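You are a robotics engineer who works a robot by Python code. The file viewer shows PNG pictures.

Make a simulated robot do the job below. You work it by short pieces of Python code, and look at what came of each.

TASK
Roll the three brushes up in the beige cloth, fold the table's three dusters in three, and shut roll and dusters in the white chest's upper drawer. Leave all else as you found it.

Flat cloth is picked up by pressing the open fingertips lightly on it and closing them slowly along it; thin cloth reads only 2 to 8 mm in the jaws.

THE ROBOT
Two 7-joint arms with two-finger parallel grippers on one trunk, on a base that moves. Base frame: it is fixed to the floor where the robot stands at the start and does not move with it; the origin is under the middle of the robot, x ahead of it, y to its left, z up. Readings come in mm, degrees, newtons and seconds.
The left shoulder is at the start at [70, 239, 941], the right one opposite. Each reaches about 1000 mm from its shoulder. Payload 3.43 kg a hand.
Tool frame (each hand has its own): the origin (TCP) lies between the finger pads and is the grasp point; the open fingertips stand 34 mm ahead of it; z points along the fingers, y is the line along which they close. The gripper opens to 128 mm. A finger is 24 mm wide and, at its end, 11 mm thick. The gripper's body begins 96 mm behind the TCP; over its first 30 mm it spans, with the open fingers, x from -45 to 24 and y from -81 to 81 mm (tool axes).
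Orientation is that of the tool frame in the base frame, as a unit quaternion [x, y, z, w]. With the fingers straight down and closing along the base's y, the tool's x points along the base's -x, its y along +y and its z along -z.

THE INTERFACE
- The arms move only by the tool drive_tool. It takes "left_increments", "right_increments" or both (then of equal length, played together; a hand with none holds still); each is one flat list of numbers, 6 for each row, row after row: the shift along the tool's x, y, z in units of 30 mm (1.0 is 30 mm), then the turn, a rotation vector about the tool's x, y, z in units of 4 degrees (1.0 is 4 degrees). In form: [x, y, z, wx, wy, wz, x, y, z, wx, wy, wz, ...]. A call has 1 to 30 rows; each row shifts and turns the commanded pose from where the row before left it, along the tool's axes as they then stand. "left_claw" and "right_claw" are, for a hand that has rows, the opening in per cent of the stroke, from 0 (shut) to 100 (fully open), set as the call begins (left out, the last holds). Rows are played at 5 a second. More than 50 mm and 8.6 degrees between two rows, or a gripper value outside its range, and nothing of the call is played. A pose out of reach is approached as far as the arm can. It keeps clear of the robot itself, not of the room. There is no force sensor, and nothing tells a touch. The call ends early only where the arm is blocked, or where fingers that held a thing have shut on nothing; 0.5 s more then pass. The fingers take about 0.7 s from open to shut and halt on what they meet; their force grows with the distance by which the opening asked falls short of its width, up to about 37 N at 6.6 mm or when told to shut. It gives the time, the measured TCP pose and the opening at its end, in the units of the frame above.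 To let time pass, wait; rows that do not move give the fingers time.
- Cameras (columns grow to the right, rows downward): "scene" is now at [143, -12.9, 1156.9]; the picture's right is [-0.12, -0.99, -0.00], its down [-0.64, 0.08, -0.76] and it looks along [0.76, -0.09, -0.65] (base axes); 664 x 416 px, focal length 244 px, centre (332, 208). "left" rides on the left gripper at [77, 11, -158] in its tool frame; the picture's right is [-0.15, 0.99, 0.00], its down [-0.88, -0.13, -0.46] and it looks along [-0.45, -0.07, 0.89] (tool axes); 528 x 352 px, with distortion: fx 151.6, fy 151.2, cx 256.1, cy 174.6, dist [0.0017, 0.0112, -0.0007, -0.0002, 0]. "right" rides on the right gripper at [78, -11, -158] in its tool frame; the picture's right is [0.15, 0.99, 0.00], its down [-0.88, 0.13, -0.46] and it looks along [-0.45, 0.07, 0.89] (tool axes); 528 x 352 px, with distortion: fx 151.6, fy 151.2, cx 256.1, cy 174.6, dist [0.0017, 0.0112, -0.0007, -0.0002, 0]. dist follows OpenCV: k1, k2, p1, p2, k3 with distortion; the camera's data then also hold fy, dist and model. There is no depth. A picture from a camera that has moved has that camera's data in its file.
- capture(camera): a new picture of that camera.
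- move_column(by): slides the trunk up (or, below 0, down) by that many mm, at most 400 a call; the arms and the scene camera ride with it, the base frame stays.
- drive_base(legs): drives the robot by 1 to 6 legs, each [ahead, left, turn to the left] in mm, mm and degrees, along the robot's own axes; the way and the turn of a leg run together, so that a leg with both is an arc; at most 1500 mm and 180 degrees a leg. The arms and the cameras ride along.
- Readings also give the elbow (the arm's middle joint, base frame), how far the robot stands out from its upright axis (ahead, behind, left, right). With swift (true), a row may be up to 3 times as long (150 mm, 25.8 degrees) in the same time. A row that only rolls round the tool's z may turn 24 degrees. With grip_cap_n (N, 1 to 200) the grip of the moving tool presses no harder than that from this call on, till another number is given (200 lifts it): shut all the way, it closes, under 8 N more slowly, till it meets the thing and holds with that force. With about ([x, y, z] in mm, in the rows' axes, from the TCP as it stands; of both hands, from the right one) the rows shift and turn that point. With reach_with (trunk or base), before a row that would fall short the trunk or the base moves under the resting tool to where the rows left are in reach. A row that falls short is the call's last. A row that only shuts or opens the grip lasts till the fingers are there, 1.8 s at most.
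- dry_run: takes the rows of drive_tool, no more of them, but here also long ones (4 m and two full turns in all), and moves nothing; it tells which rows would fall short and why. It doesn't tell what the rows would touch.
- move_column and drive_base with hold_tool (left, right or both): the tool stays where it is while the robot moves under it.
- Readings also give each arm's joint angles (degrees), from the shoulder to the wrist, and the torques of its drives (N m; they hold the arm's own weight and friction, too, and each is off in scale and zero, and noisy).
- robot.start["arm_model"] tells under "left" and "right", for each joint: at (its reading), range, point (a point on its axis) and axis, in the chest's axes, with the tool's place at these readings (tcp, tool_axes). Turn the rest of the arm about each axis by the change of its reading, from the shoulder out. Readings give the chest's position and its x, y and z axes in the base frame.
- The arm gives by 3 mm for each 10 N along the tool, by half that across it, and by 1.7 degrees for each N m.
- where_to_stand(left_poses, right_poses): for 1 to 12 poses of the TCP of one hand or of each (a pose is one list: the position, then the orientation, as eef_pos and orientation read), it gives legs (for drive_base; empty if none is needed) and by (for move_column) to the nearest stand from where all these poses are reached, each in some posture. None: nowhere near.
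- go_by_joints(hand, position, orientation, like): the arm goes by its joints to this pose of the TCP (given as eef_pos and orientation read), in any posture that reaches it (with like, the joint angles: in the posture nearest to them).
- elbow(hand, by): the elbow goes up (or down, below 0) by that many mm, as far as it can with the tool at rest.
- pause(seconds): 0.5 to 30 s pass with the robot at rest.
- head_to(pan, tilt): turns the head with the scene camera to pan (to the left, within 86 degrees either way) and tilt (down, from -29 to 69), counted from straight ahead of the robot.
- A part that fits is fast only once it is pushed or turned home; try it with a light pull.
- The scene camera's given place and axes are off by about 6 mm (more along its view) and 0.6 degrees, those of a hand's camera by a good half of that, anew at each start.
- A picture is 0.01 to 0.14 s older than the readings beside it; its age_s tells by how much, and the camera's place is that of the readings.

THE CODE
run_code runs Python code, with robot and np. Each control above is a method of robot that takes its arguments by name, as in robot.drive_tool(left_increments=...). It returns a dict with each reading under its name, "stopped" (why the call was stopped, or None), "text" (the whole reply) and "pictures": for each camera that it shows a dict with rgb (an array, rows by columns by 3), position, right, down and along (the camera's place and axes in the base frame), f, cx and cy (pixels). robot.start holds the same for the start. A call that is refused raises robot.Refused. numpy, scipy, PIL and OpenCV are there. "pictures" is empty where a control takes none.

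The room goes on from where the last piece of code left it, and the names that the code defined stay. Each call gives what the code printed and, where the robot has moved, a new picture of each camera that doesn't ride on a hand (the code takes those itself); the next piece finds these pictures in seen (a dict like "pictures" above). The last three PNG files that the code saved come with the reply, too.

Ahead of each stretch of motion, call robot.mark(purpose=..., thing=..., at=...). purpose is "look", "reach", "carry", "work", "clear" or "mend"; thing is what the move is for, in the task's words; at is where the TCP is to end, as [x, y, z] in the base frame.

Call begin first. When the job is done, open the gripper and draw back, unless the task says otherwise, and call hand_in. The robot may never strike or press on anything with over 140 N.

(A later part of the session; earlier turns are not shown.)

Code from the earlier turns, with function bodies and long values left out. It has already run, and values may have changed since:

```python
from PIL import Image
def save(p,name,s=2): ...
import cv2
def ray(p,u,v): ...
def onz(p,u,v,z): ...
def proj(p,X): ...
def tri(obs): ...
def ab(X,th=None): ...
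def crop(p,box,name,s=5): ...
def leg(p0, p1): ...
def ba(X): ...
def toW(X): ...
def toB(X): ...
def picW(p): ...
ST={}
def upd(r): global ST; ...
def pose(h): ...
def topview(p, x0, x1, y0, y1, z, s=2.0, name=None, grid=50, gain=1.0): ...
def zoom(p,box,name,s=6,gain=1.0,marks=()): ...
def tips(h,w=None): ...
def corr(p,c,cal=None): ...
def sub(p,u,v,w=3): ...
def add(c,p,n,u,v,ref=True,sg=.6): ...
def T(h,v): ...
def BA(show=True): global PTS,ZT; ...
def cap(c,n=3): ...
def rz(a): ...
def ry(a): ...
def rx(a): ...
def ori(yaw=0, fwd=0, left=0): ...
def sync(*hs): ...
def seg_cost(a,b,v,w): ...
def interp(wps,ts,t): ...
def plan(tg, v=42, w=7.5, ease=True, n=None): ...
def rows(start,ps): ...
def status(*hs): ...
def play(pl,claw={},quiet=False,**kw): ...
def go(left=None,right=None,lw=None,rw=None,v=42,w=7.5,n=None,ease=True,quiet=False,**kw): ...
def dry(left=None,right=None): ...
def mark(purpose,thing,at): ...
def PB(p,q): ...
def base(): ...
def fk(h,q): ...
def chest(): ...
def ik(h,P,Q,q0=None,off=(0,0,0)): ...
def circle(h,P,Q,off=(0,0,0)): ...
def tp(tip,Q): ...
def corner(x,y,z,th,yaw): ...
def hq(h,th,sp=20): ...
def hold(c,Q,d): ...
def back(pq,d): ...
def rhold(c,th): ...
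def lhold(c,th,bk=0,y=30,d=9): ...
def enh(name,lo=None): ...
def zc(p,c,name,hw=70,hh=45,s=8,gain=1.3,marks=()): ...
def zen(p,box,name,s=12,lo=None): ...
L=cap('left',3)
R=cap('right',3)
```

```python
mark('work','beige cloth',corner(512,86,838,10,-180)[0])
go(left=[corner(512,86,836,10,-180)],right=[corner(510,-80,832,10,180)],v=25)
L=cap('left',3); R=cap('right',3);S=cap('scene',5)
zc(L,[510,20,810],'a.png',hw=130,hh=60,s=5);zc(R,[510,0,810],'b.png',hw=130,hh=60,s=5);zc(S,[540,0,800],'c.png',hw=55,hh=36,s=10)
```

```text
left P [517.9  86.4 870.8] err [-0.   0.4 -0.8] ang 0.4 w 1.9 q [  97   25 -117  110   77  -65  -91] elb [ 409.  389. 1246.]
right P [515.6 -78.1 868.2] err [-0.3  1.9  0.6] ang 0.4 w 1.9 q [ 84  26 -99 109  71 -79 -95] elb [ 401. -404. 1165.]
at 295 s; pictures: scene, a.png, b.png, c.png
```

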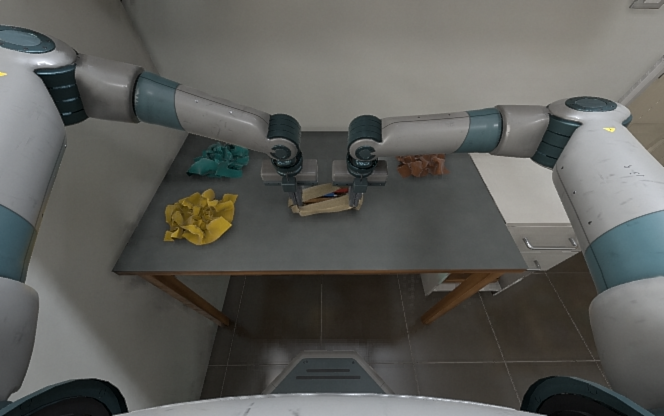

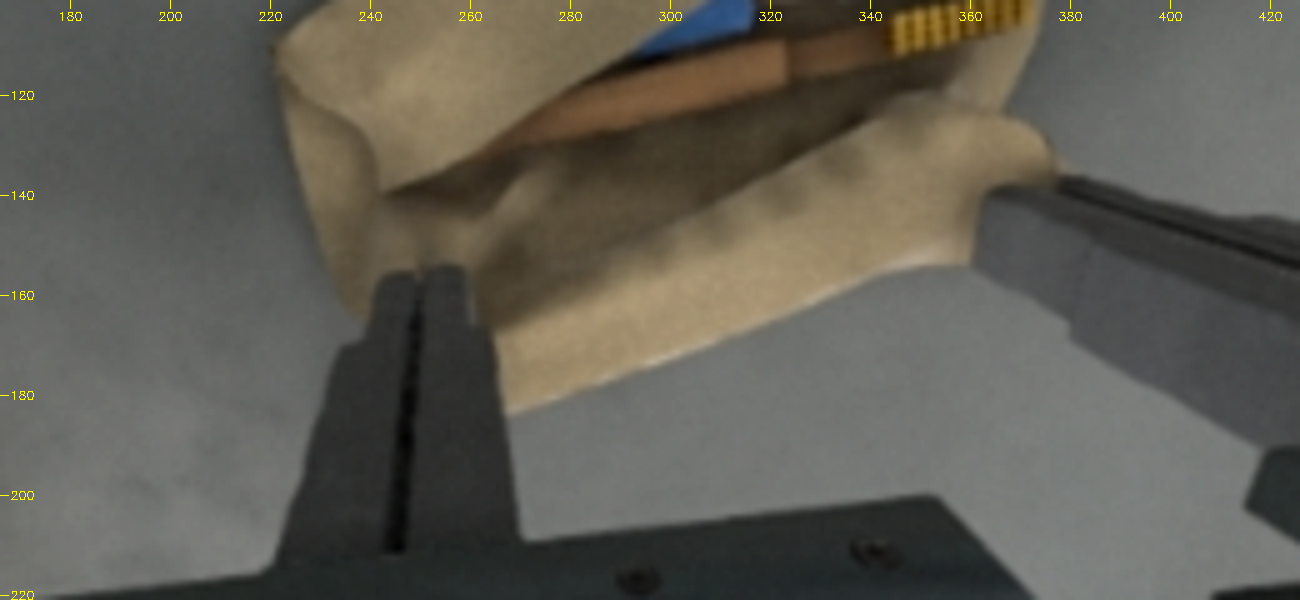

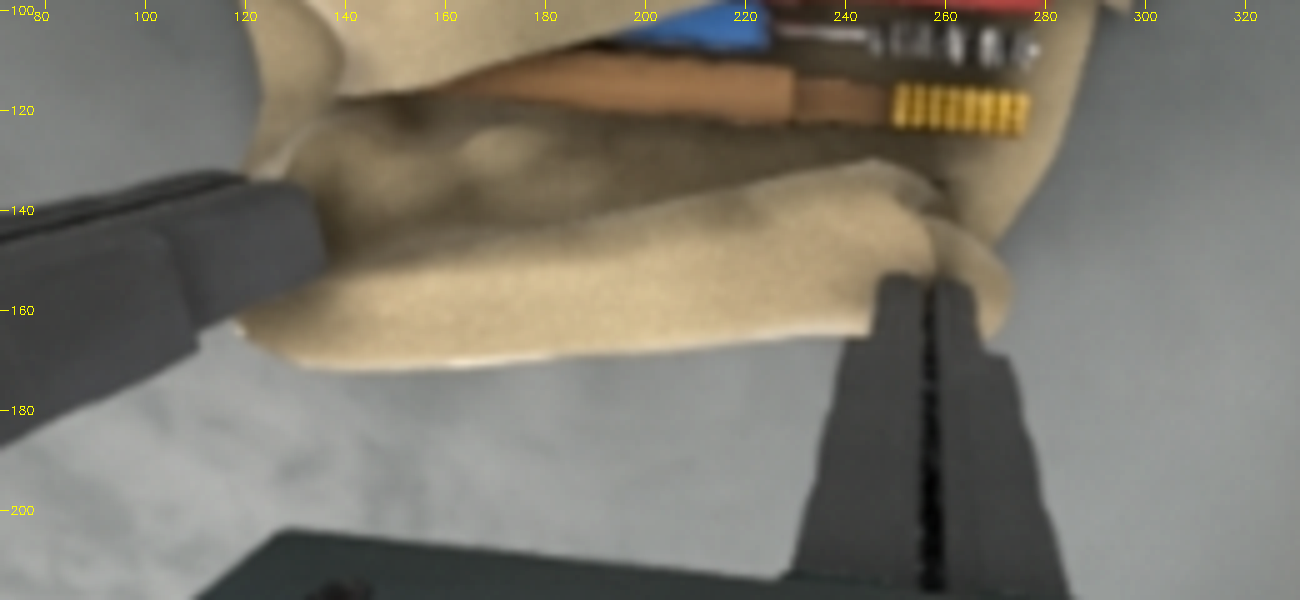

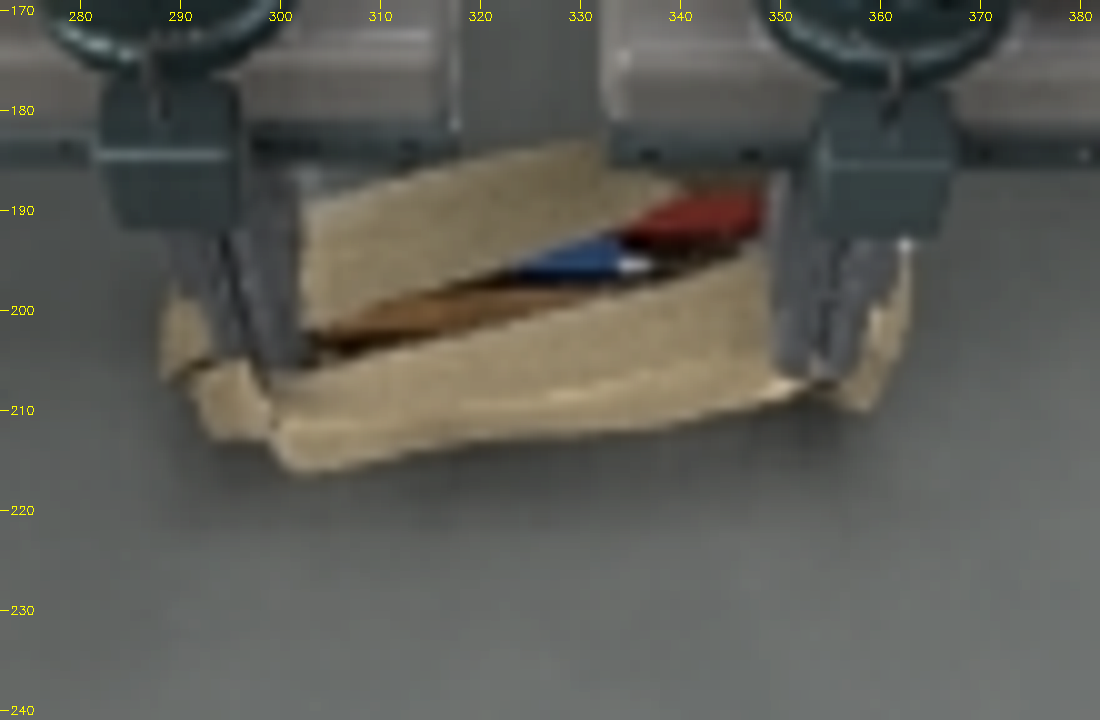

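```python
mark('work','beige cloth',tp([505,86,788],ori(-180,0))[0])
go(left=[tp([520,86,812],ori(-180,-12)),tp([540,86,790],ori(-180,-12)),tp([506,88,788],ori(-180,0))],
   right=[tp([512,-80,812],ori(180,-6)),tp([518,-80,792],ori(180,-6)),tp([482,-82,787],ori(180,0))],v=18)
mark('clear','beige cloth',corner(450,95,815,50,-180)[0])
go(lw=34,rw=34,n=1,quiet=True)
go(left=[tp([500,90,812],ori(-180,8)),corner(455,95,818,45,-180)],right=[tp([478,-82,812],ori(180,8)),corner(440,-82,818,45,180)],v=30)
L=cap('left',3); R=cap('right',3);S=cap('scene',5)
zc(L,[510,20,790],'a.png',hw=130,hh=65,s=5);zc(R,[510,0,790],'b.png',hw=130,hh=65,s=5);topview(R,420,680,-160,170,783,s=3,name='c.png');None
```

```text
left P [508.3  86.9 824.5] err [ 2.3 -1.1  2.5] ang 0.8 w 1.9 q [  92   23 -117  102   86  -63 -100] elb [ 414.  378. 1214.]
right P [482.5 -80.4 821.9] err [0.5 1.6 0.9] ang 0.5 w 1.9 q [  80   26 -100  105   77  -79  -99] elb [ 397. -401. 1134.]
left P [439.8  95.9 850. ] err [ 0.3  0.9 -0.5] ang 0.2 w 33.9 q [  87   20 -129  136   21  -95  -49] elb [ 418.  359. 1171.]
right P [423.6 -80.6 851.2] err [-0.8  1.4  0.7] ang 0.3 w 33.9 q [  75   22 -115  137   18 -103  -61] elb [ 394. -380. 1095.]
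at 300 s; pictures: scene, a.png, b.png, c.png
```

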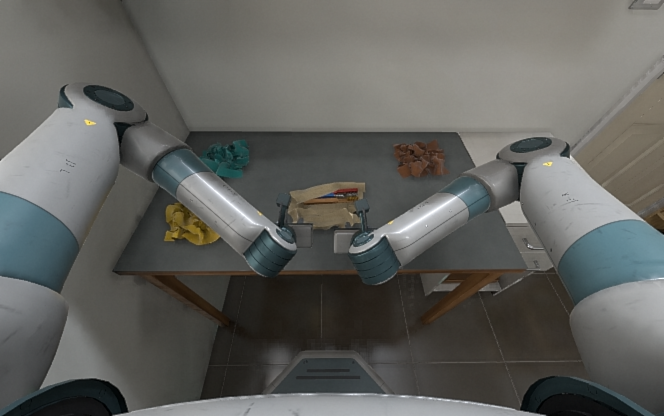

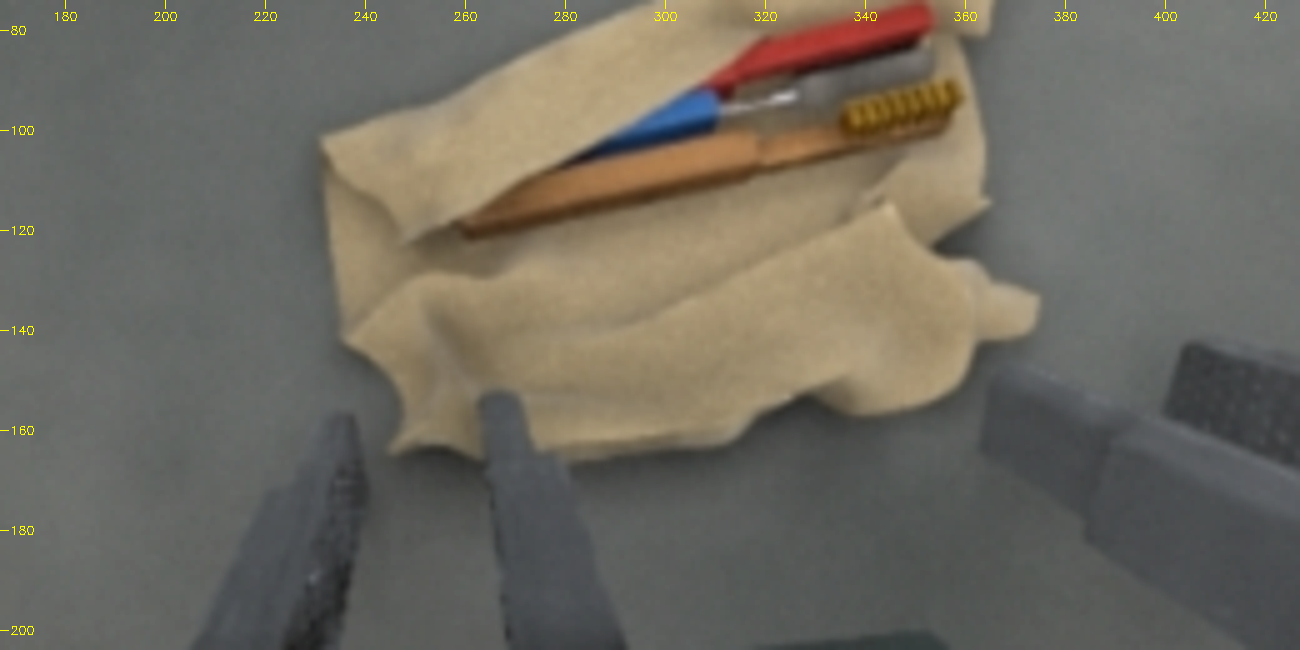

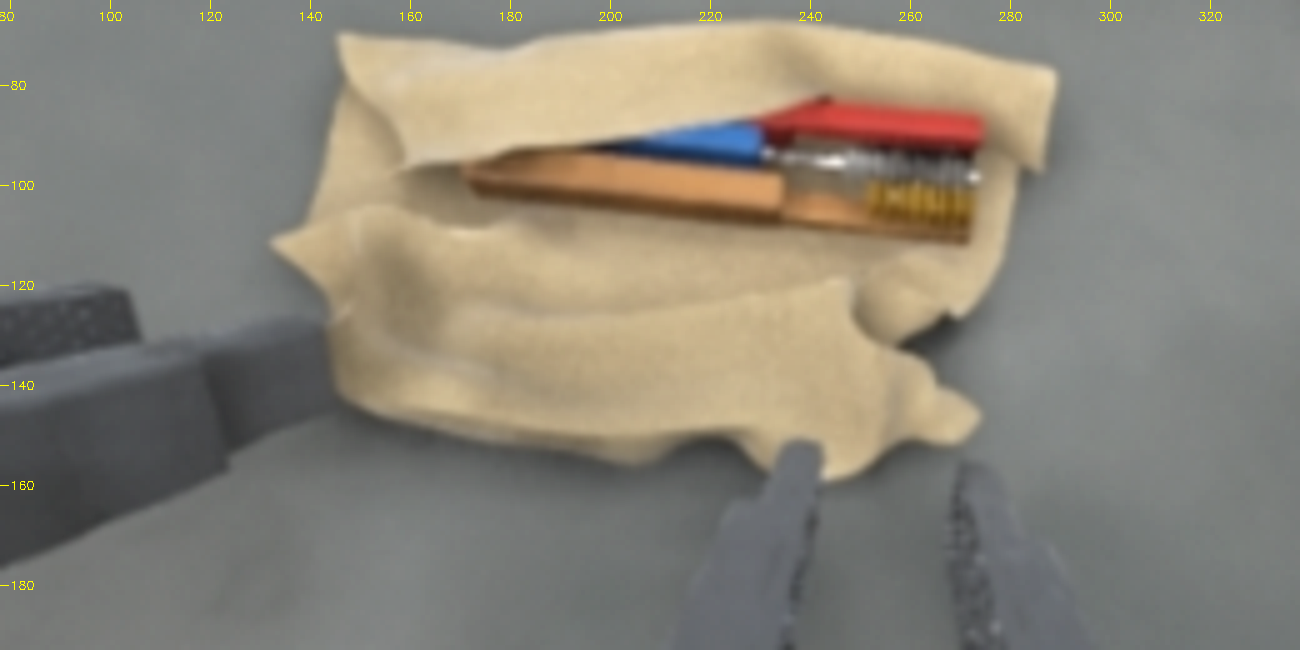

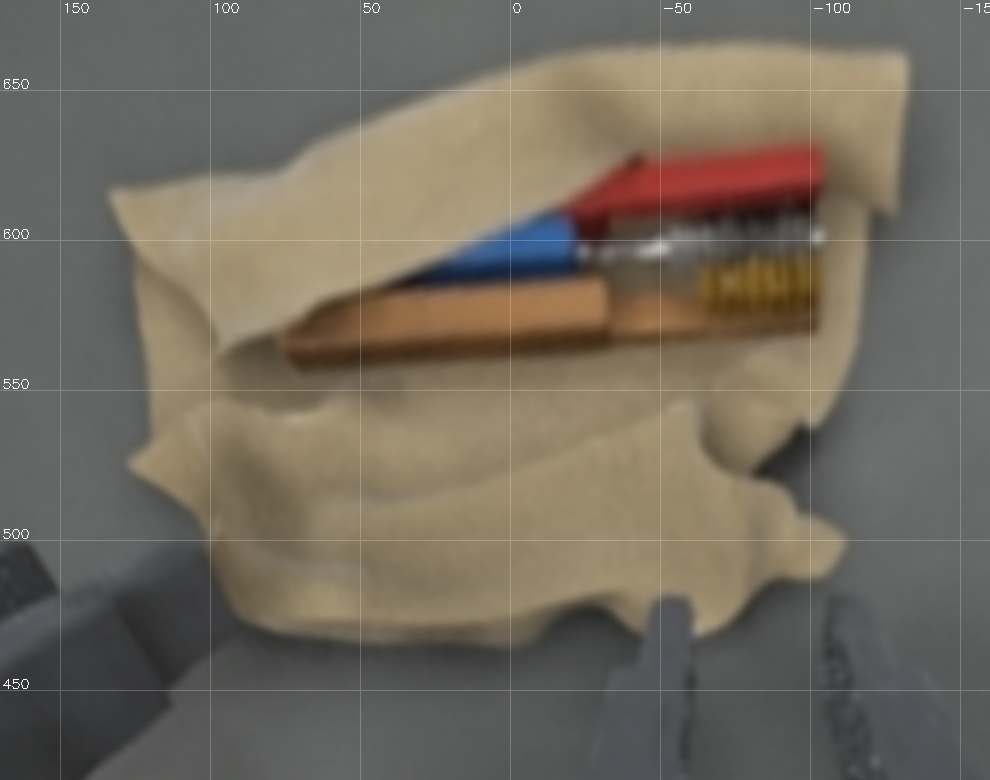

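```python
for nm,l,r in [('right corner',(374.5,134),(274,146)),('right corner2',(372,141),(268,151.5)),('r bump',(360,126.5),(260,134)),('r front',(345,156),(245,159)),('edge mid',(312,162),(205,156)),('left side tip',(235,142),(131.5,111.5)),('pleat top',(344.5,114.5),(246.5,119))]:
    print(nm,tri([(L,*l),(R,*r)]))
print(onz(L,245,165,781),onz(L,245,165,788),onz(L,263,166,781))
zen(L,(225,120,325,180),'a.png',12);zen(R,(200,110,290,170),'b.png',12);zen(L,(300,105,390,170),'c.png',12)
```

```text
right corner (array([ 507.6, -114. ,  770.7]), [array([-0.1,  0.4]), array([ 0.1, -0.4])])
right corner2 (array([ 493.6, -103.6,  773.8]), [array([-0. ,  0.5]), array([ 0.1, -0.5])])
r bump (array([518. , -85.4, 785.8]), [array([-0. ,  0.3]), array([ 0.1, -0.3])])
r front (array([481.4, -65.2, 754.2]), [array([-0. ,  0.2]), array([ 0. , -0.2])])
edge mid (array([470.1,   0.6, 773.6]), [array([0. , 1.1]), array([ 0.2, -1.1])])
left side tip (array([524.7, 127.2, 784.5]), [array([0. , 0.5]), array([ 0. , -0.6])])
pleat top (array([535.5, -59.5, 798.6]), [array([-0.1,  1. ]), array([ 0.2, -0.9])])
[480.5 113.6 781. ] [477.6 112.6 788. ] [474.2  83.2 781. ]
at 300 s; pictures: a.png, b.png, c.png
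```

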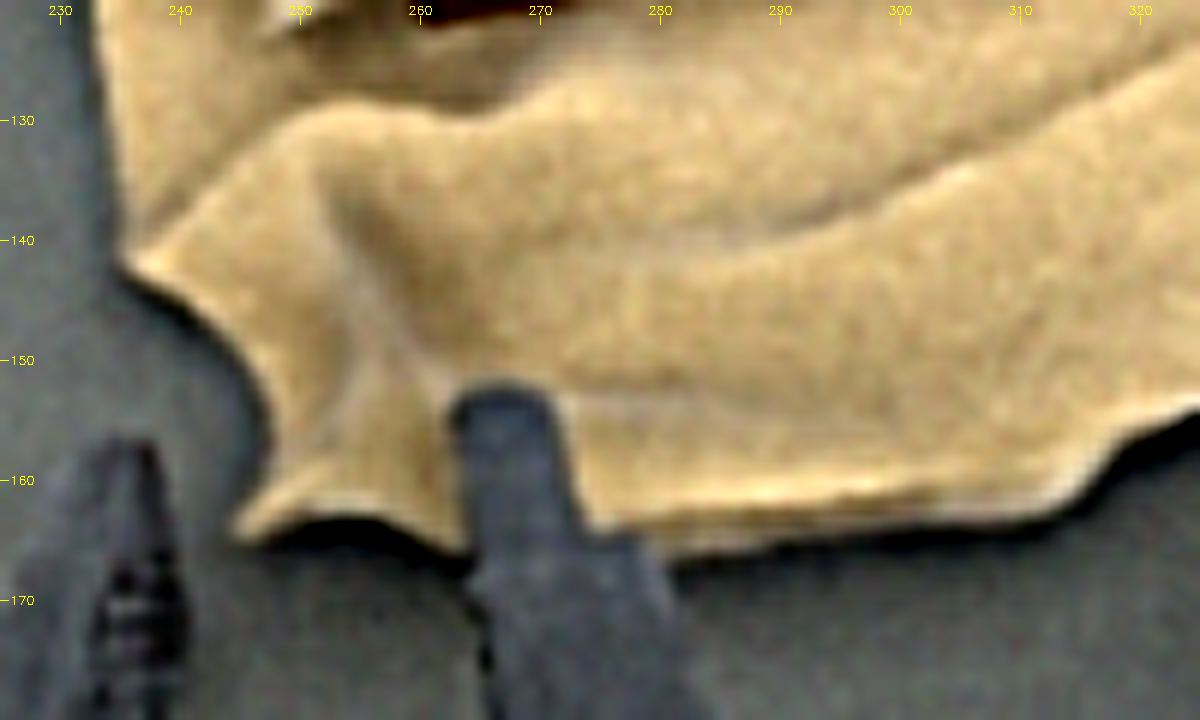

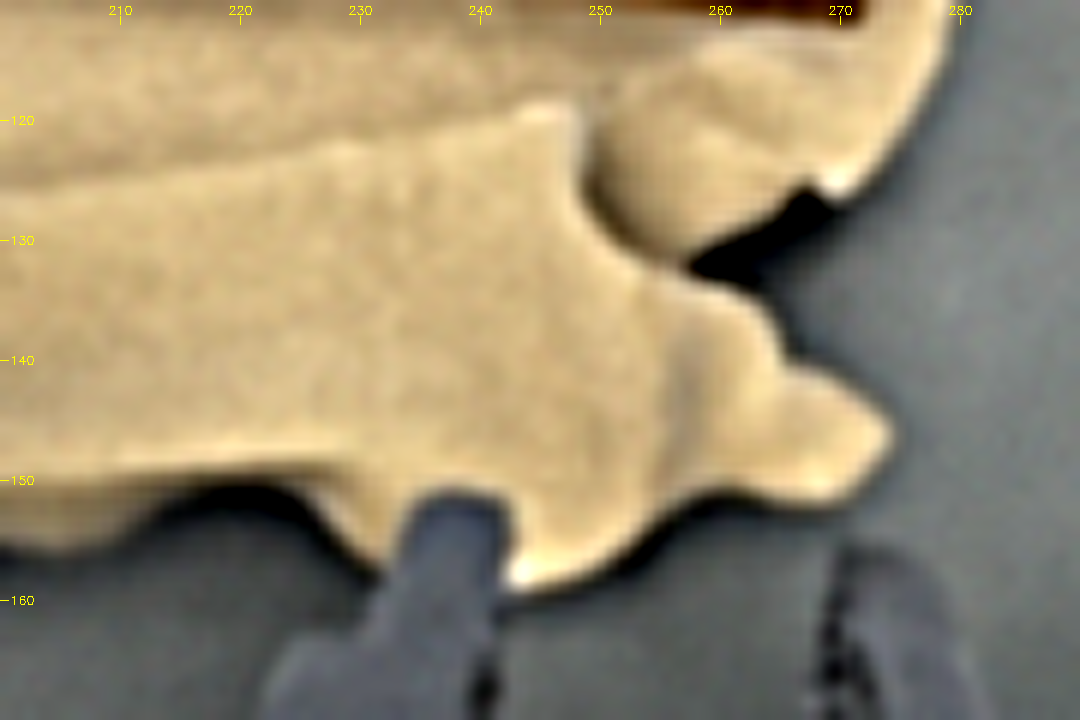

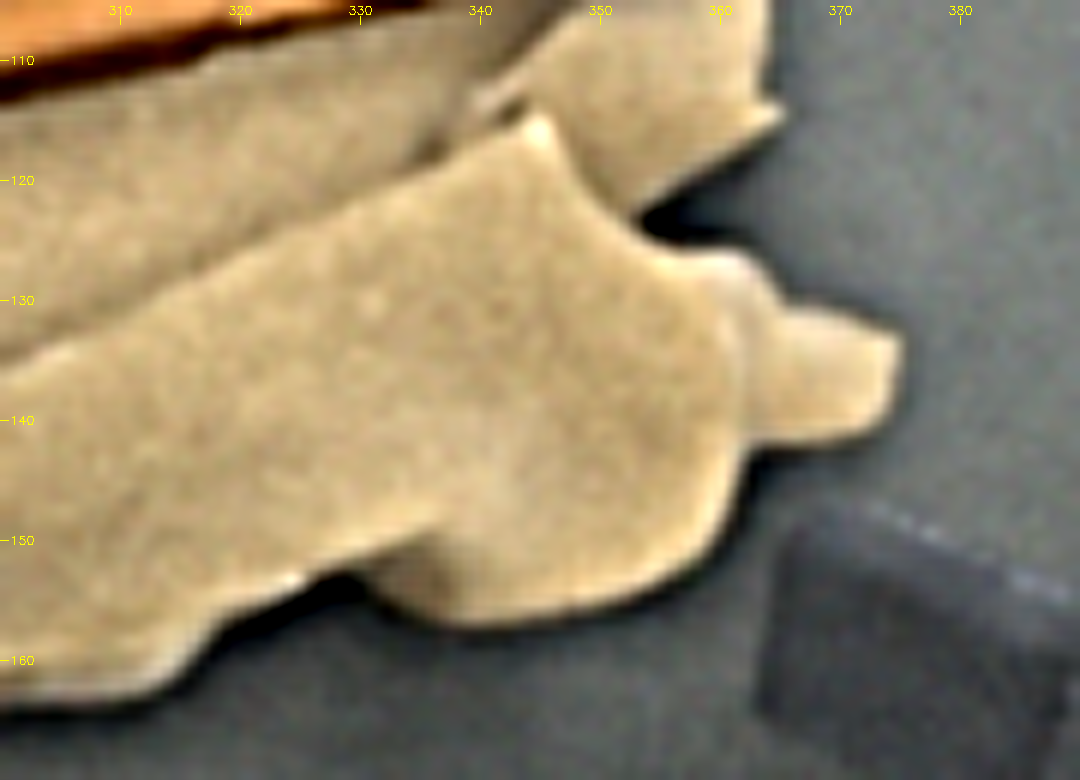

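```python
mark('reach','beige cloth',corner(482,88,779,55,-180)[0])
go(left=[corner(474,88,798,55,-180),corner(482,88,779,55,-180)],right=[corner(484,-82,800,55,180),corner(494,-82,779.5,55,180)],lw=44,rw=46,v=25)
L=cap('left',3); R=cap('right',3)
zc(L,[490,85,785],'a.png',hw=60,hh=40,s=9);zc(R,[495,-80,785],'b.png',hw=60,hh=40,s=9)
```

```text
left P [459.5  88.2 810.4] err [-1.6  0.2  2.1] ang 0.3 w 43.6 q [  77   19 -130  129    5 -100  -51] elb [ 407.  353. 1101.]
right P [472.  -80.7 810.2] err [-1.   1.3  1.4] ang 0.3 w 45.9 q [  72   22 -122  126    4  -99  -61] elb [ 388. -375. 1070.]
at 302 s; pictures: scene, a.png, b.png
```

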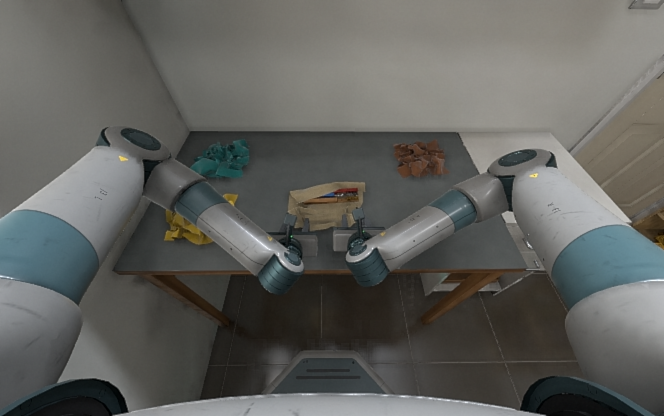

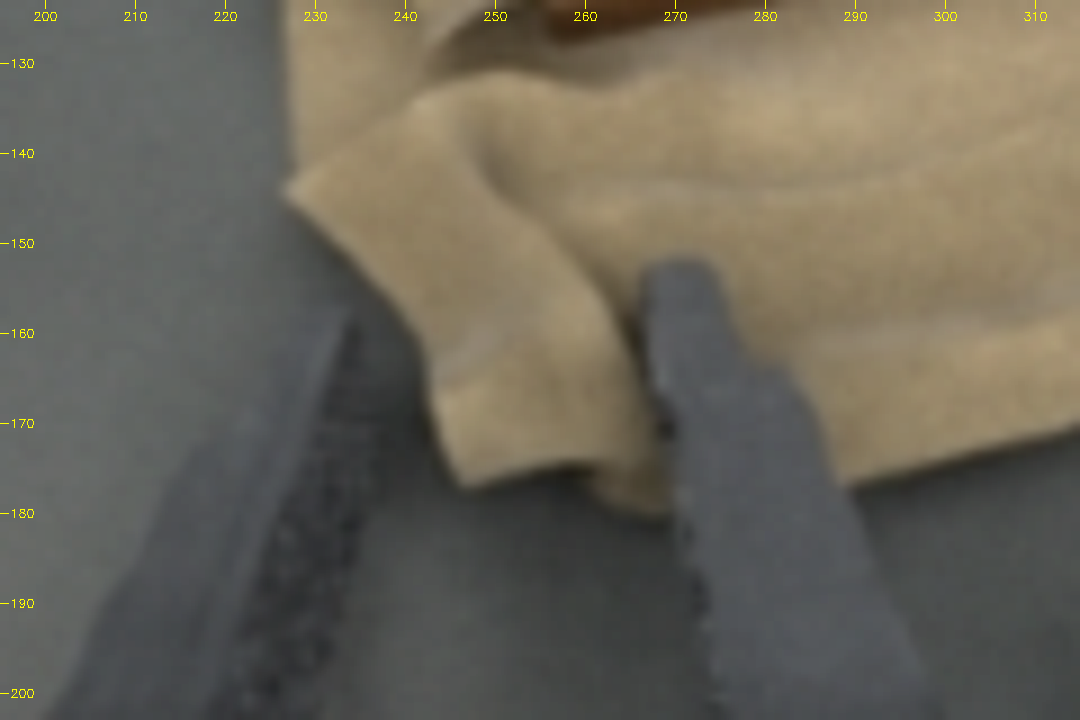

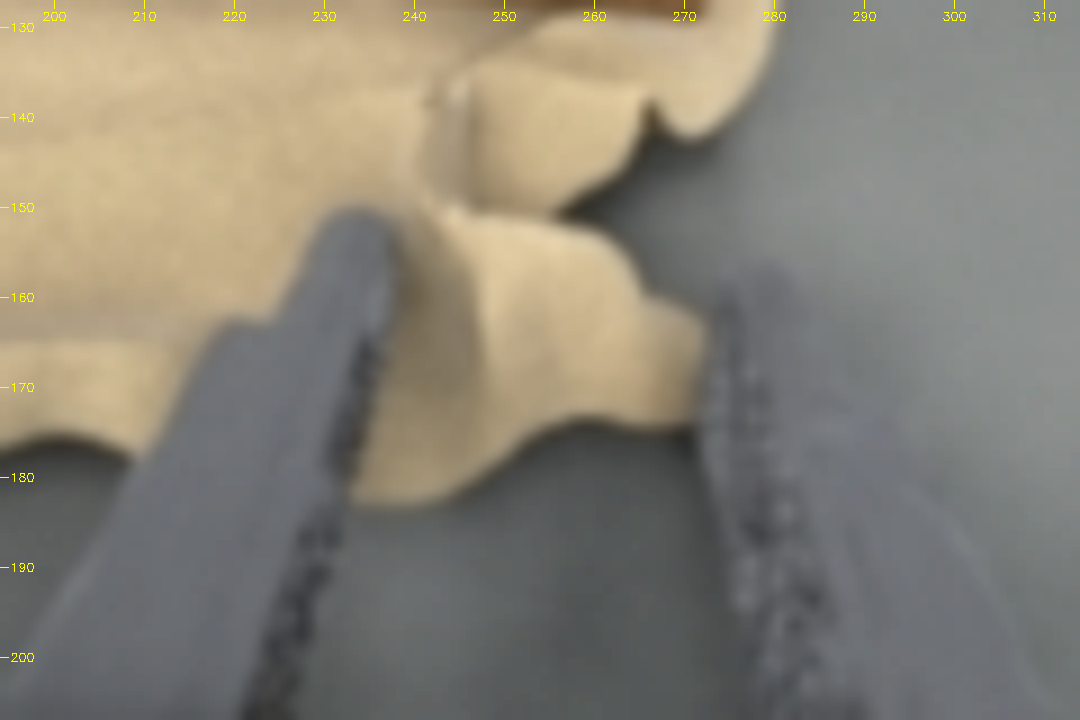

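```python
mark('work','beige cloth',corner(480,92,825,55,-180)[0])
go(lw=24,rw=24,n=2,grip_cap_n=15,quiet=True);go(lw=0,rw=0,n=3,grip_cap_n=25)
if ST['left_grip_width']>1 and ST['right_grip_width']>1:
    go(left=[corner(474,90,805,55,-180),corner(470,94,830,55,-180)],right=[corner(482,-84,805,55,180),corner(476,-88,830,55,180)],v=22)
L=cap('left',3); R=cap('right',3)
zc(L,[510,0,800],'a.png',hw=130,hh=65,s=5);zc(R,[510,0,800],'b.png',hw=130,hh=65,s=5)
```

```text
left P [460.9  83.9 810.6] err [-0.1 -4.1  2.3] ang 1.1 w 11.2 q [  77   19 -130  129    5 -100  -51] elb [ 407.  353. 1100.]
right P [471.9 -77.8 810.8] err [-1.2  4.2  2. ] ang 0.8 w 2.5 q [  72   22 -121  127    3  -99  -60] elb [ 388. -376. 1070.]
left P [448.8  91.5 858.1] err [-0.2 -2.5 -1.2] ang 0.8 w 10.7 q [  81   21 -128  136    9 -104  -52] elb [ 411.  363. 1129.]
right P [454.3 -84.2 860.2] err [-0.7  3.8  0.9] ang 0.6 w 2.5 q [  75   22 -119  135    7 -104  -61] elb [ 394. -381. 1095.]
at 307 s; pictures: scene, a.png, b.png
```

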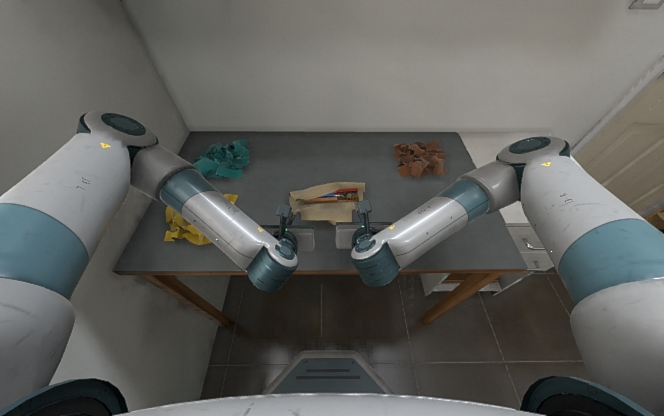

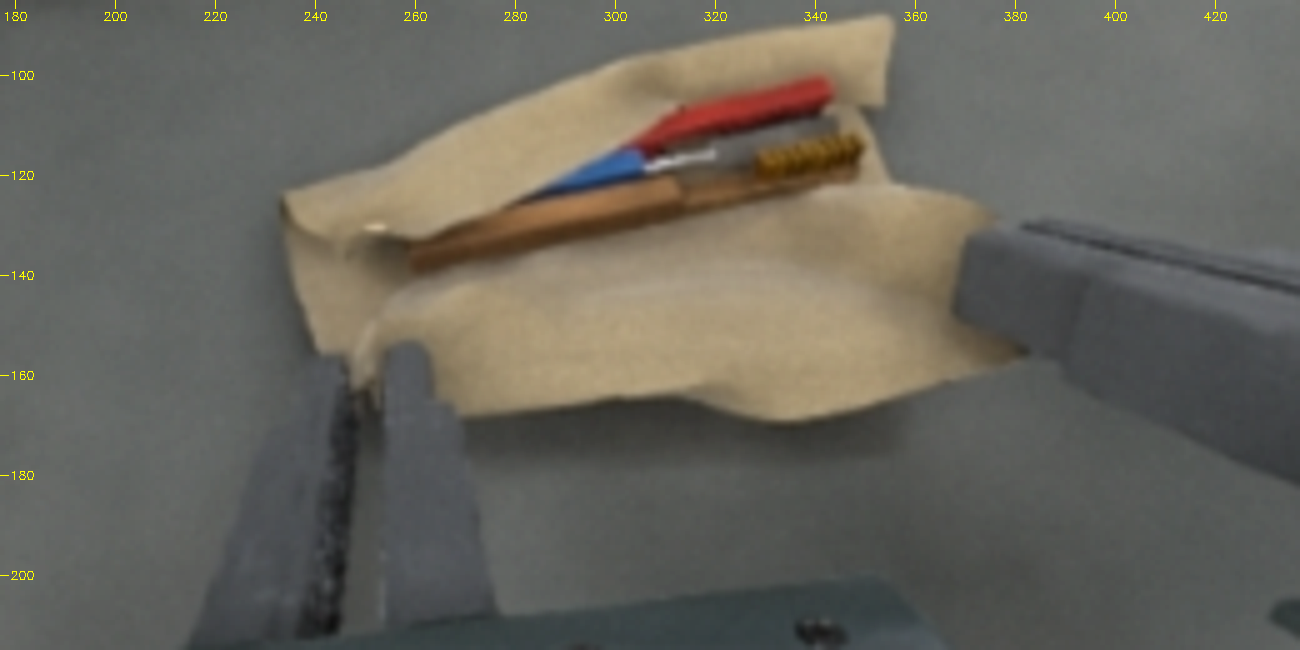

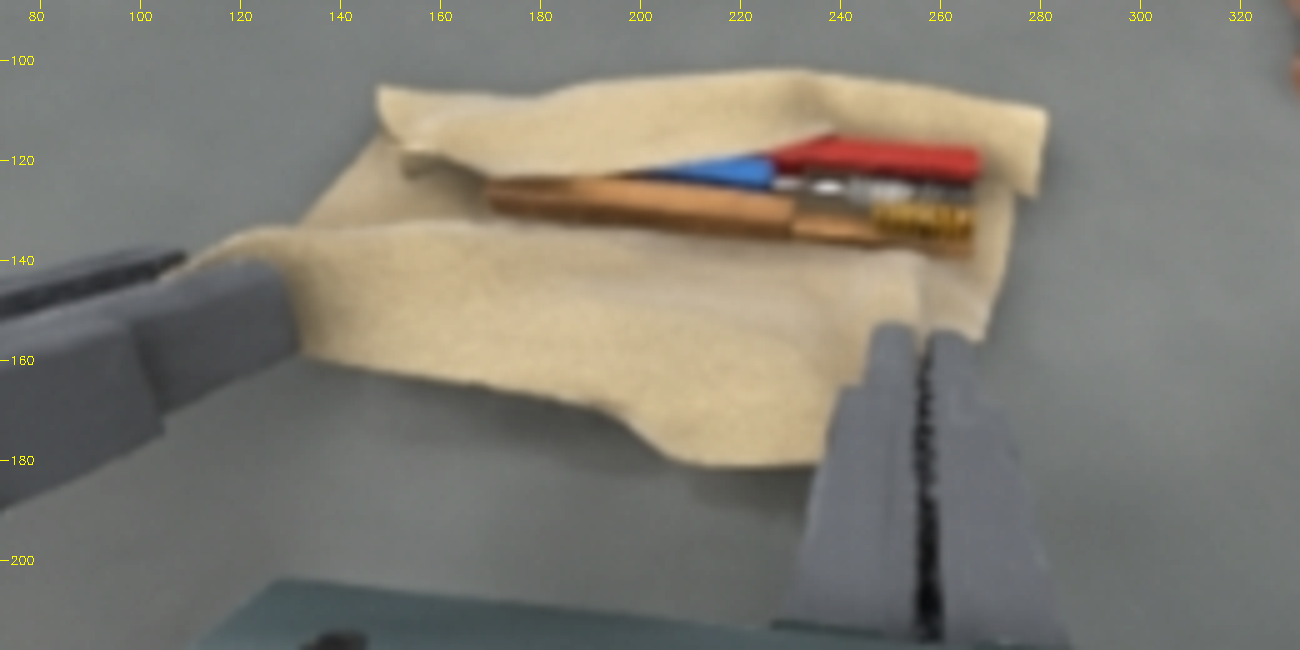

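```python
def two(x,z,th,yl=88,yr=-80,dx=0):return tp([x-dx,yl,z],ori(-180,th)),tp([x+dx,yr,z],ori(180,th))
W_=[two(484,843,52,dx=3),two(518,872,35,dx=3),two(565,884,15,dx=4),two(612,868,-5,dx=6),two(640,840,-20,dx=8)]
mark('work','beige cloth',W_[-1][0][0])
go(left=[a for a,b in W_],right=[b for a,b in W_],v=26)
L=cap('left',3); R=cap('right',3);S=cap('scene',5)
zc(L,[610,0,800],'a.png',hw=130,hh=65,s=5);zc(R,[610,0,800],'b.png',hw=130,hh=65,s=5);zc(S,[600,0,800],'c.png',hw=55,hh=36,s=10)
```

```text
left P [644.   87.6 871.6] err [ 0.4 -0.4 -0.3] ang 0.4 w 2.5 q [  86    7 -105   44  110  -92 -145] elb [ 436.  259. 1173.]
right P [661.1 -78.1 871.3] err [ 1.4  1.9 -0.6] ang 0.2 w 2.5 q [  82    0  -95   29  100  -98 -151] elb [ 430. -210. 1151.]
at 310 s; pictures: scene, a.png, b.png, c.png
```

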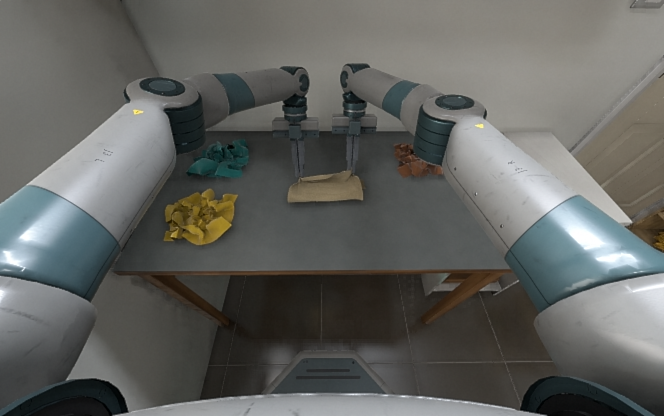

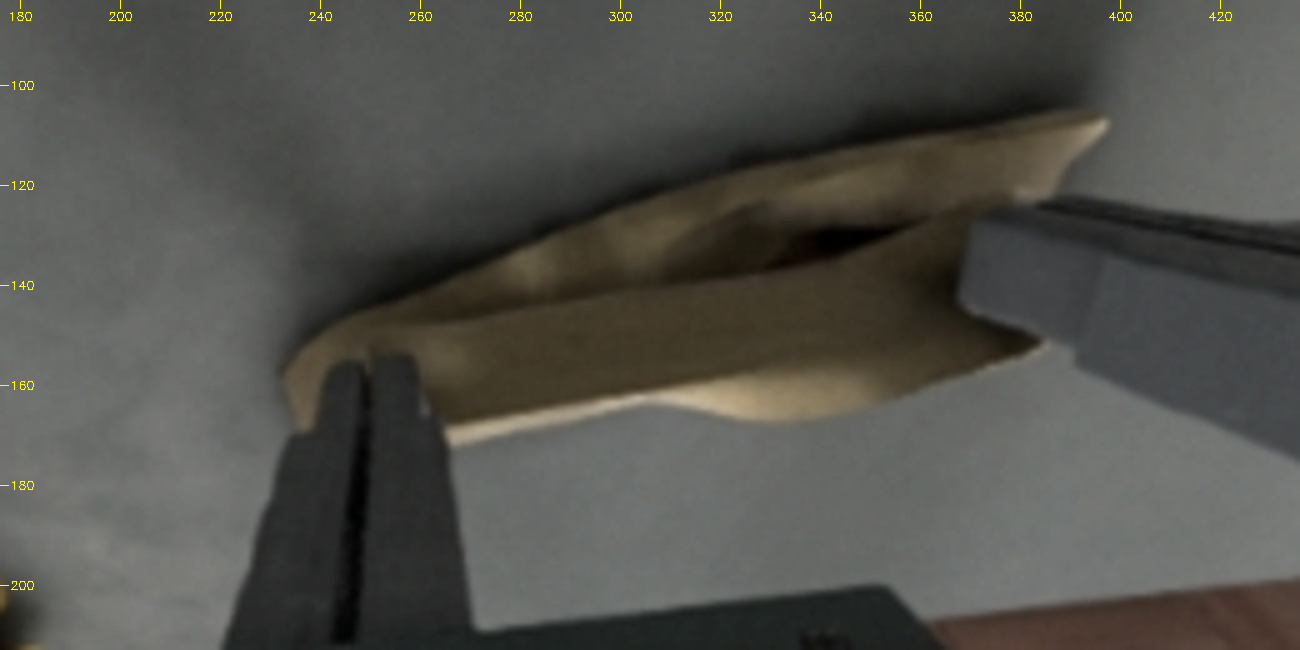

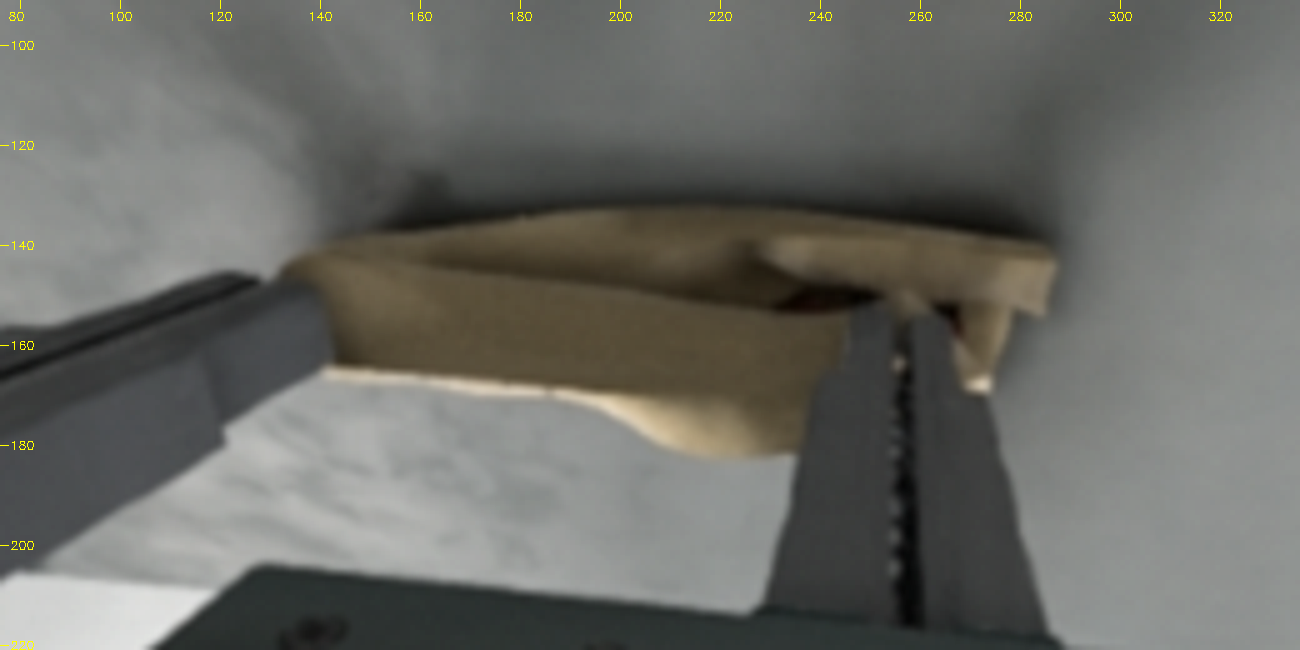

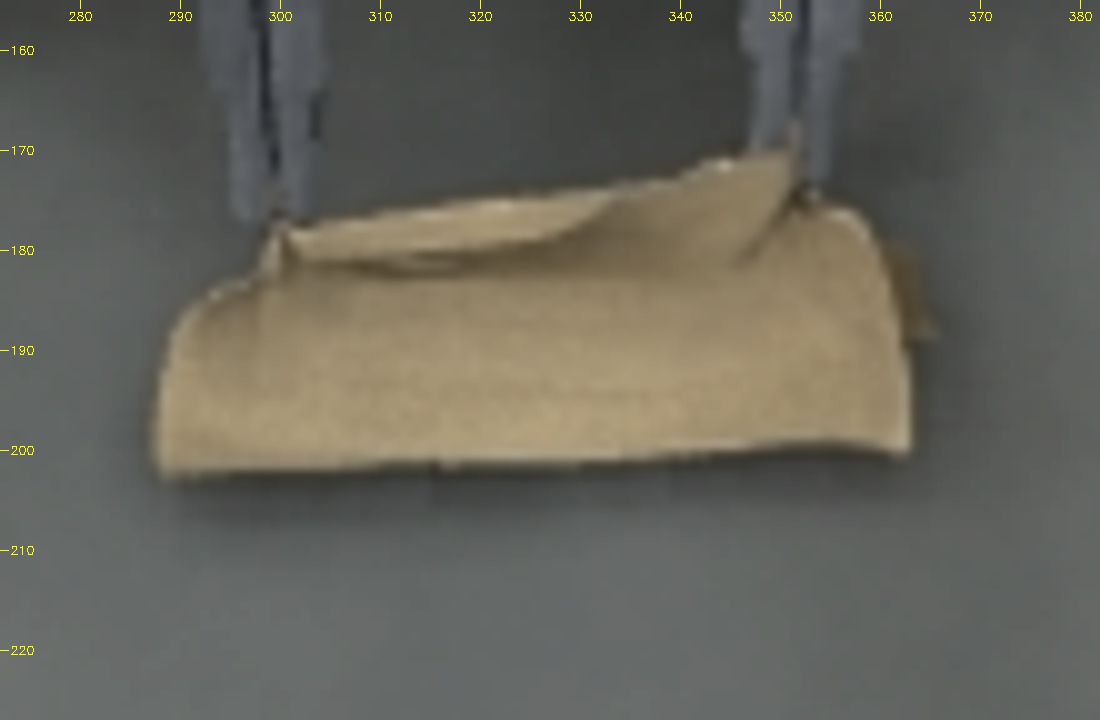

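```python
mark('work','beige cloth',two(672,792,-30,dx=10)[0][0])
r=upd(robot.drive_base(legs=[[110,0,0]],hold_tool='both'));print(r['stopped'],base());sync();status()
W_=[two(660,818,-27,dx=8),two(676,797,-30,dx=9)]
dry(left=[a for a,b in W_],right=[b for a,b in W_])
```

```text
None [48.6 -1.9 -0.3]
left P [643.2  88.8 872.2] err [0. 0. 0.] ang 0.0 w 2.5 q [  89   20 -107   81  109  -83 -123] elb [ 531.  354. 1196.]
right P [659.4 -77.6 872.1] err [0. 0. 0.] ang 0.0 w 2.5 q [  83   17  -97   74  103  -91 -124] elb [ 531. -339. 1159.]
every row is in reach
at 313 s; pictures: scene
```

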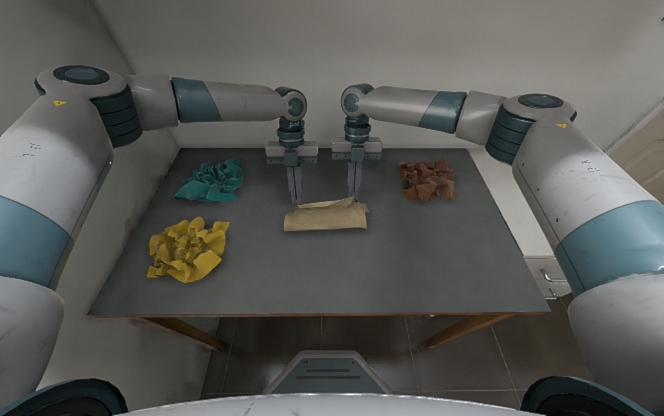

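```python
print([j['range'] for j in robot.start['arm_model']['left']['joints']] if 'joints' in robot.start['arm_model']['left'] else robot.start['arm_model']['left'].keys())
for th in (-40,-48,-56):
    W_=[two(660,822,-30,dx=8),two(680,803,th,dx=9)]
    dry(left=[a for a,b in W_],right=[b for a,b in W_])
```

```text
dict_keys(['at', 'range', 'point', 'axis', 'slides', 'tcp', 'tool_axes'])
right hand would fall short: row 2 (row 2: the arm is stretched; short by 12.0 mm and 3.0 degrees; the last pose is in reach with the trunk moved by -150.0 mm; with reach_with the robot looks for a place from which the rows are in reach)
left hand would fall short: row 2 (row 2: the arm is stretched; short by 14.0 mm and 6.0 degrees; no clear posture reaches the last pose from here; it does with the base 100.0 mm ahead and 0.0 to the left; it does with the tool turned by [-23.0, -20.0, 0.0] degrees about the base axes; with reach_with the robot looks for a place from which the rows are in reach)
right hand would fall short: row 2 (row 2: the arm is stretched; short by 22.0 mm and 10.0 degrees; no clear posture reaches the last pose from here; it does with the base 100.0 mm ahead and 0.0 to the left and the trunk moved by -150.0; it does with the tool turned by [-23.0, -20.0, 0.0] degrees about the base axes; with reach_with the robot looks for a place from which the rows are in reach)
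left hand would fall short: row 2 (row 2: joint 6 at its end (1 is at the shoulder); short by 22.0 mm and 13.0 degrees; no clear posture reaches the last pose from here; it does with the base 100.0 mm ahead and 0.0 to the left and the trunk moved by -150.0; with reach_with the robot looks for a place from which the rows are in reach)
right hand would fall short: row 2 (row 2: the arm is stretched; short by 30.0 mm and 17.0 degrees; no clear posture reaches the last pose from here; it does with the base 200.0 mm ahead and 0.0 to the left; with reach_with the robot looks for a place from which the rows are in reach)
at 313 s; pictures: scene
```

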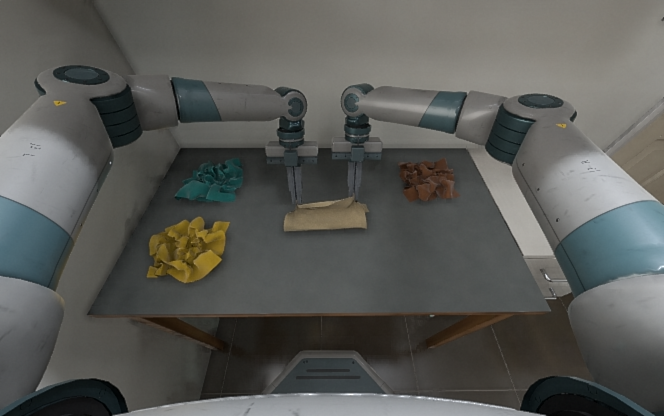

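```python
W_=[two(660,820,-29,dx=8),two(674,797,-34,dx=8)]
go(left=[a for a,b in W_],right=[b for a,b in W_],v=18)
L=cap('left',3); R=cap('right',3);S=cap('scene',5)
zc(L,[630,0,800],'a.png',hw=130,hh=65,s=5);zc(R,[630,0,800],'b.png',hw=130,hh=65,s=5);zc(S,[620,0,800],'c.png',hw=60,hh=36,s=10)
```

```text
left P [685.5  87.8 825.1] err [ 0.5 -0.2 -0.1] ang 0.3 w 2.5 q [  80    7 -106   44  116  -99 -144] elb [ 539.  256. 1130.]
right P [702.8 -79.2 824.6] err [ 1.8  0.8 -0.6] ang 0.2 w 2.5 q [  77    0  -97   30  106 -105 -150] elb [ 532. -215. 1111.]
at 315 s; pictures: scene, a.png, b.png, c.png
```

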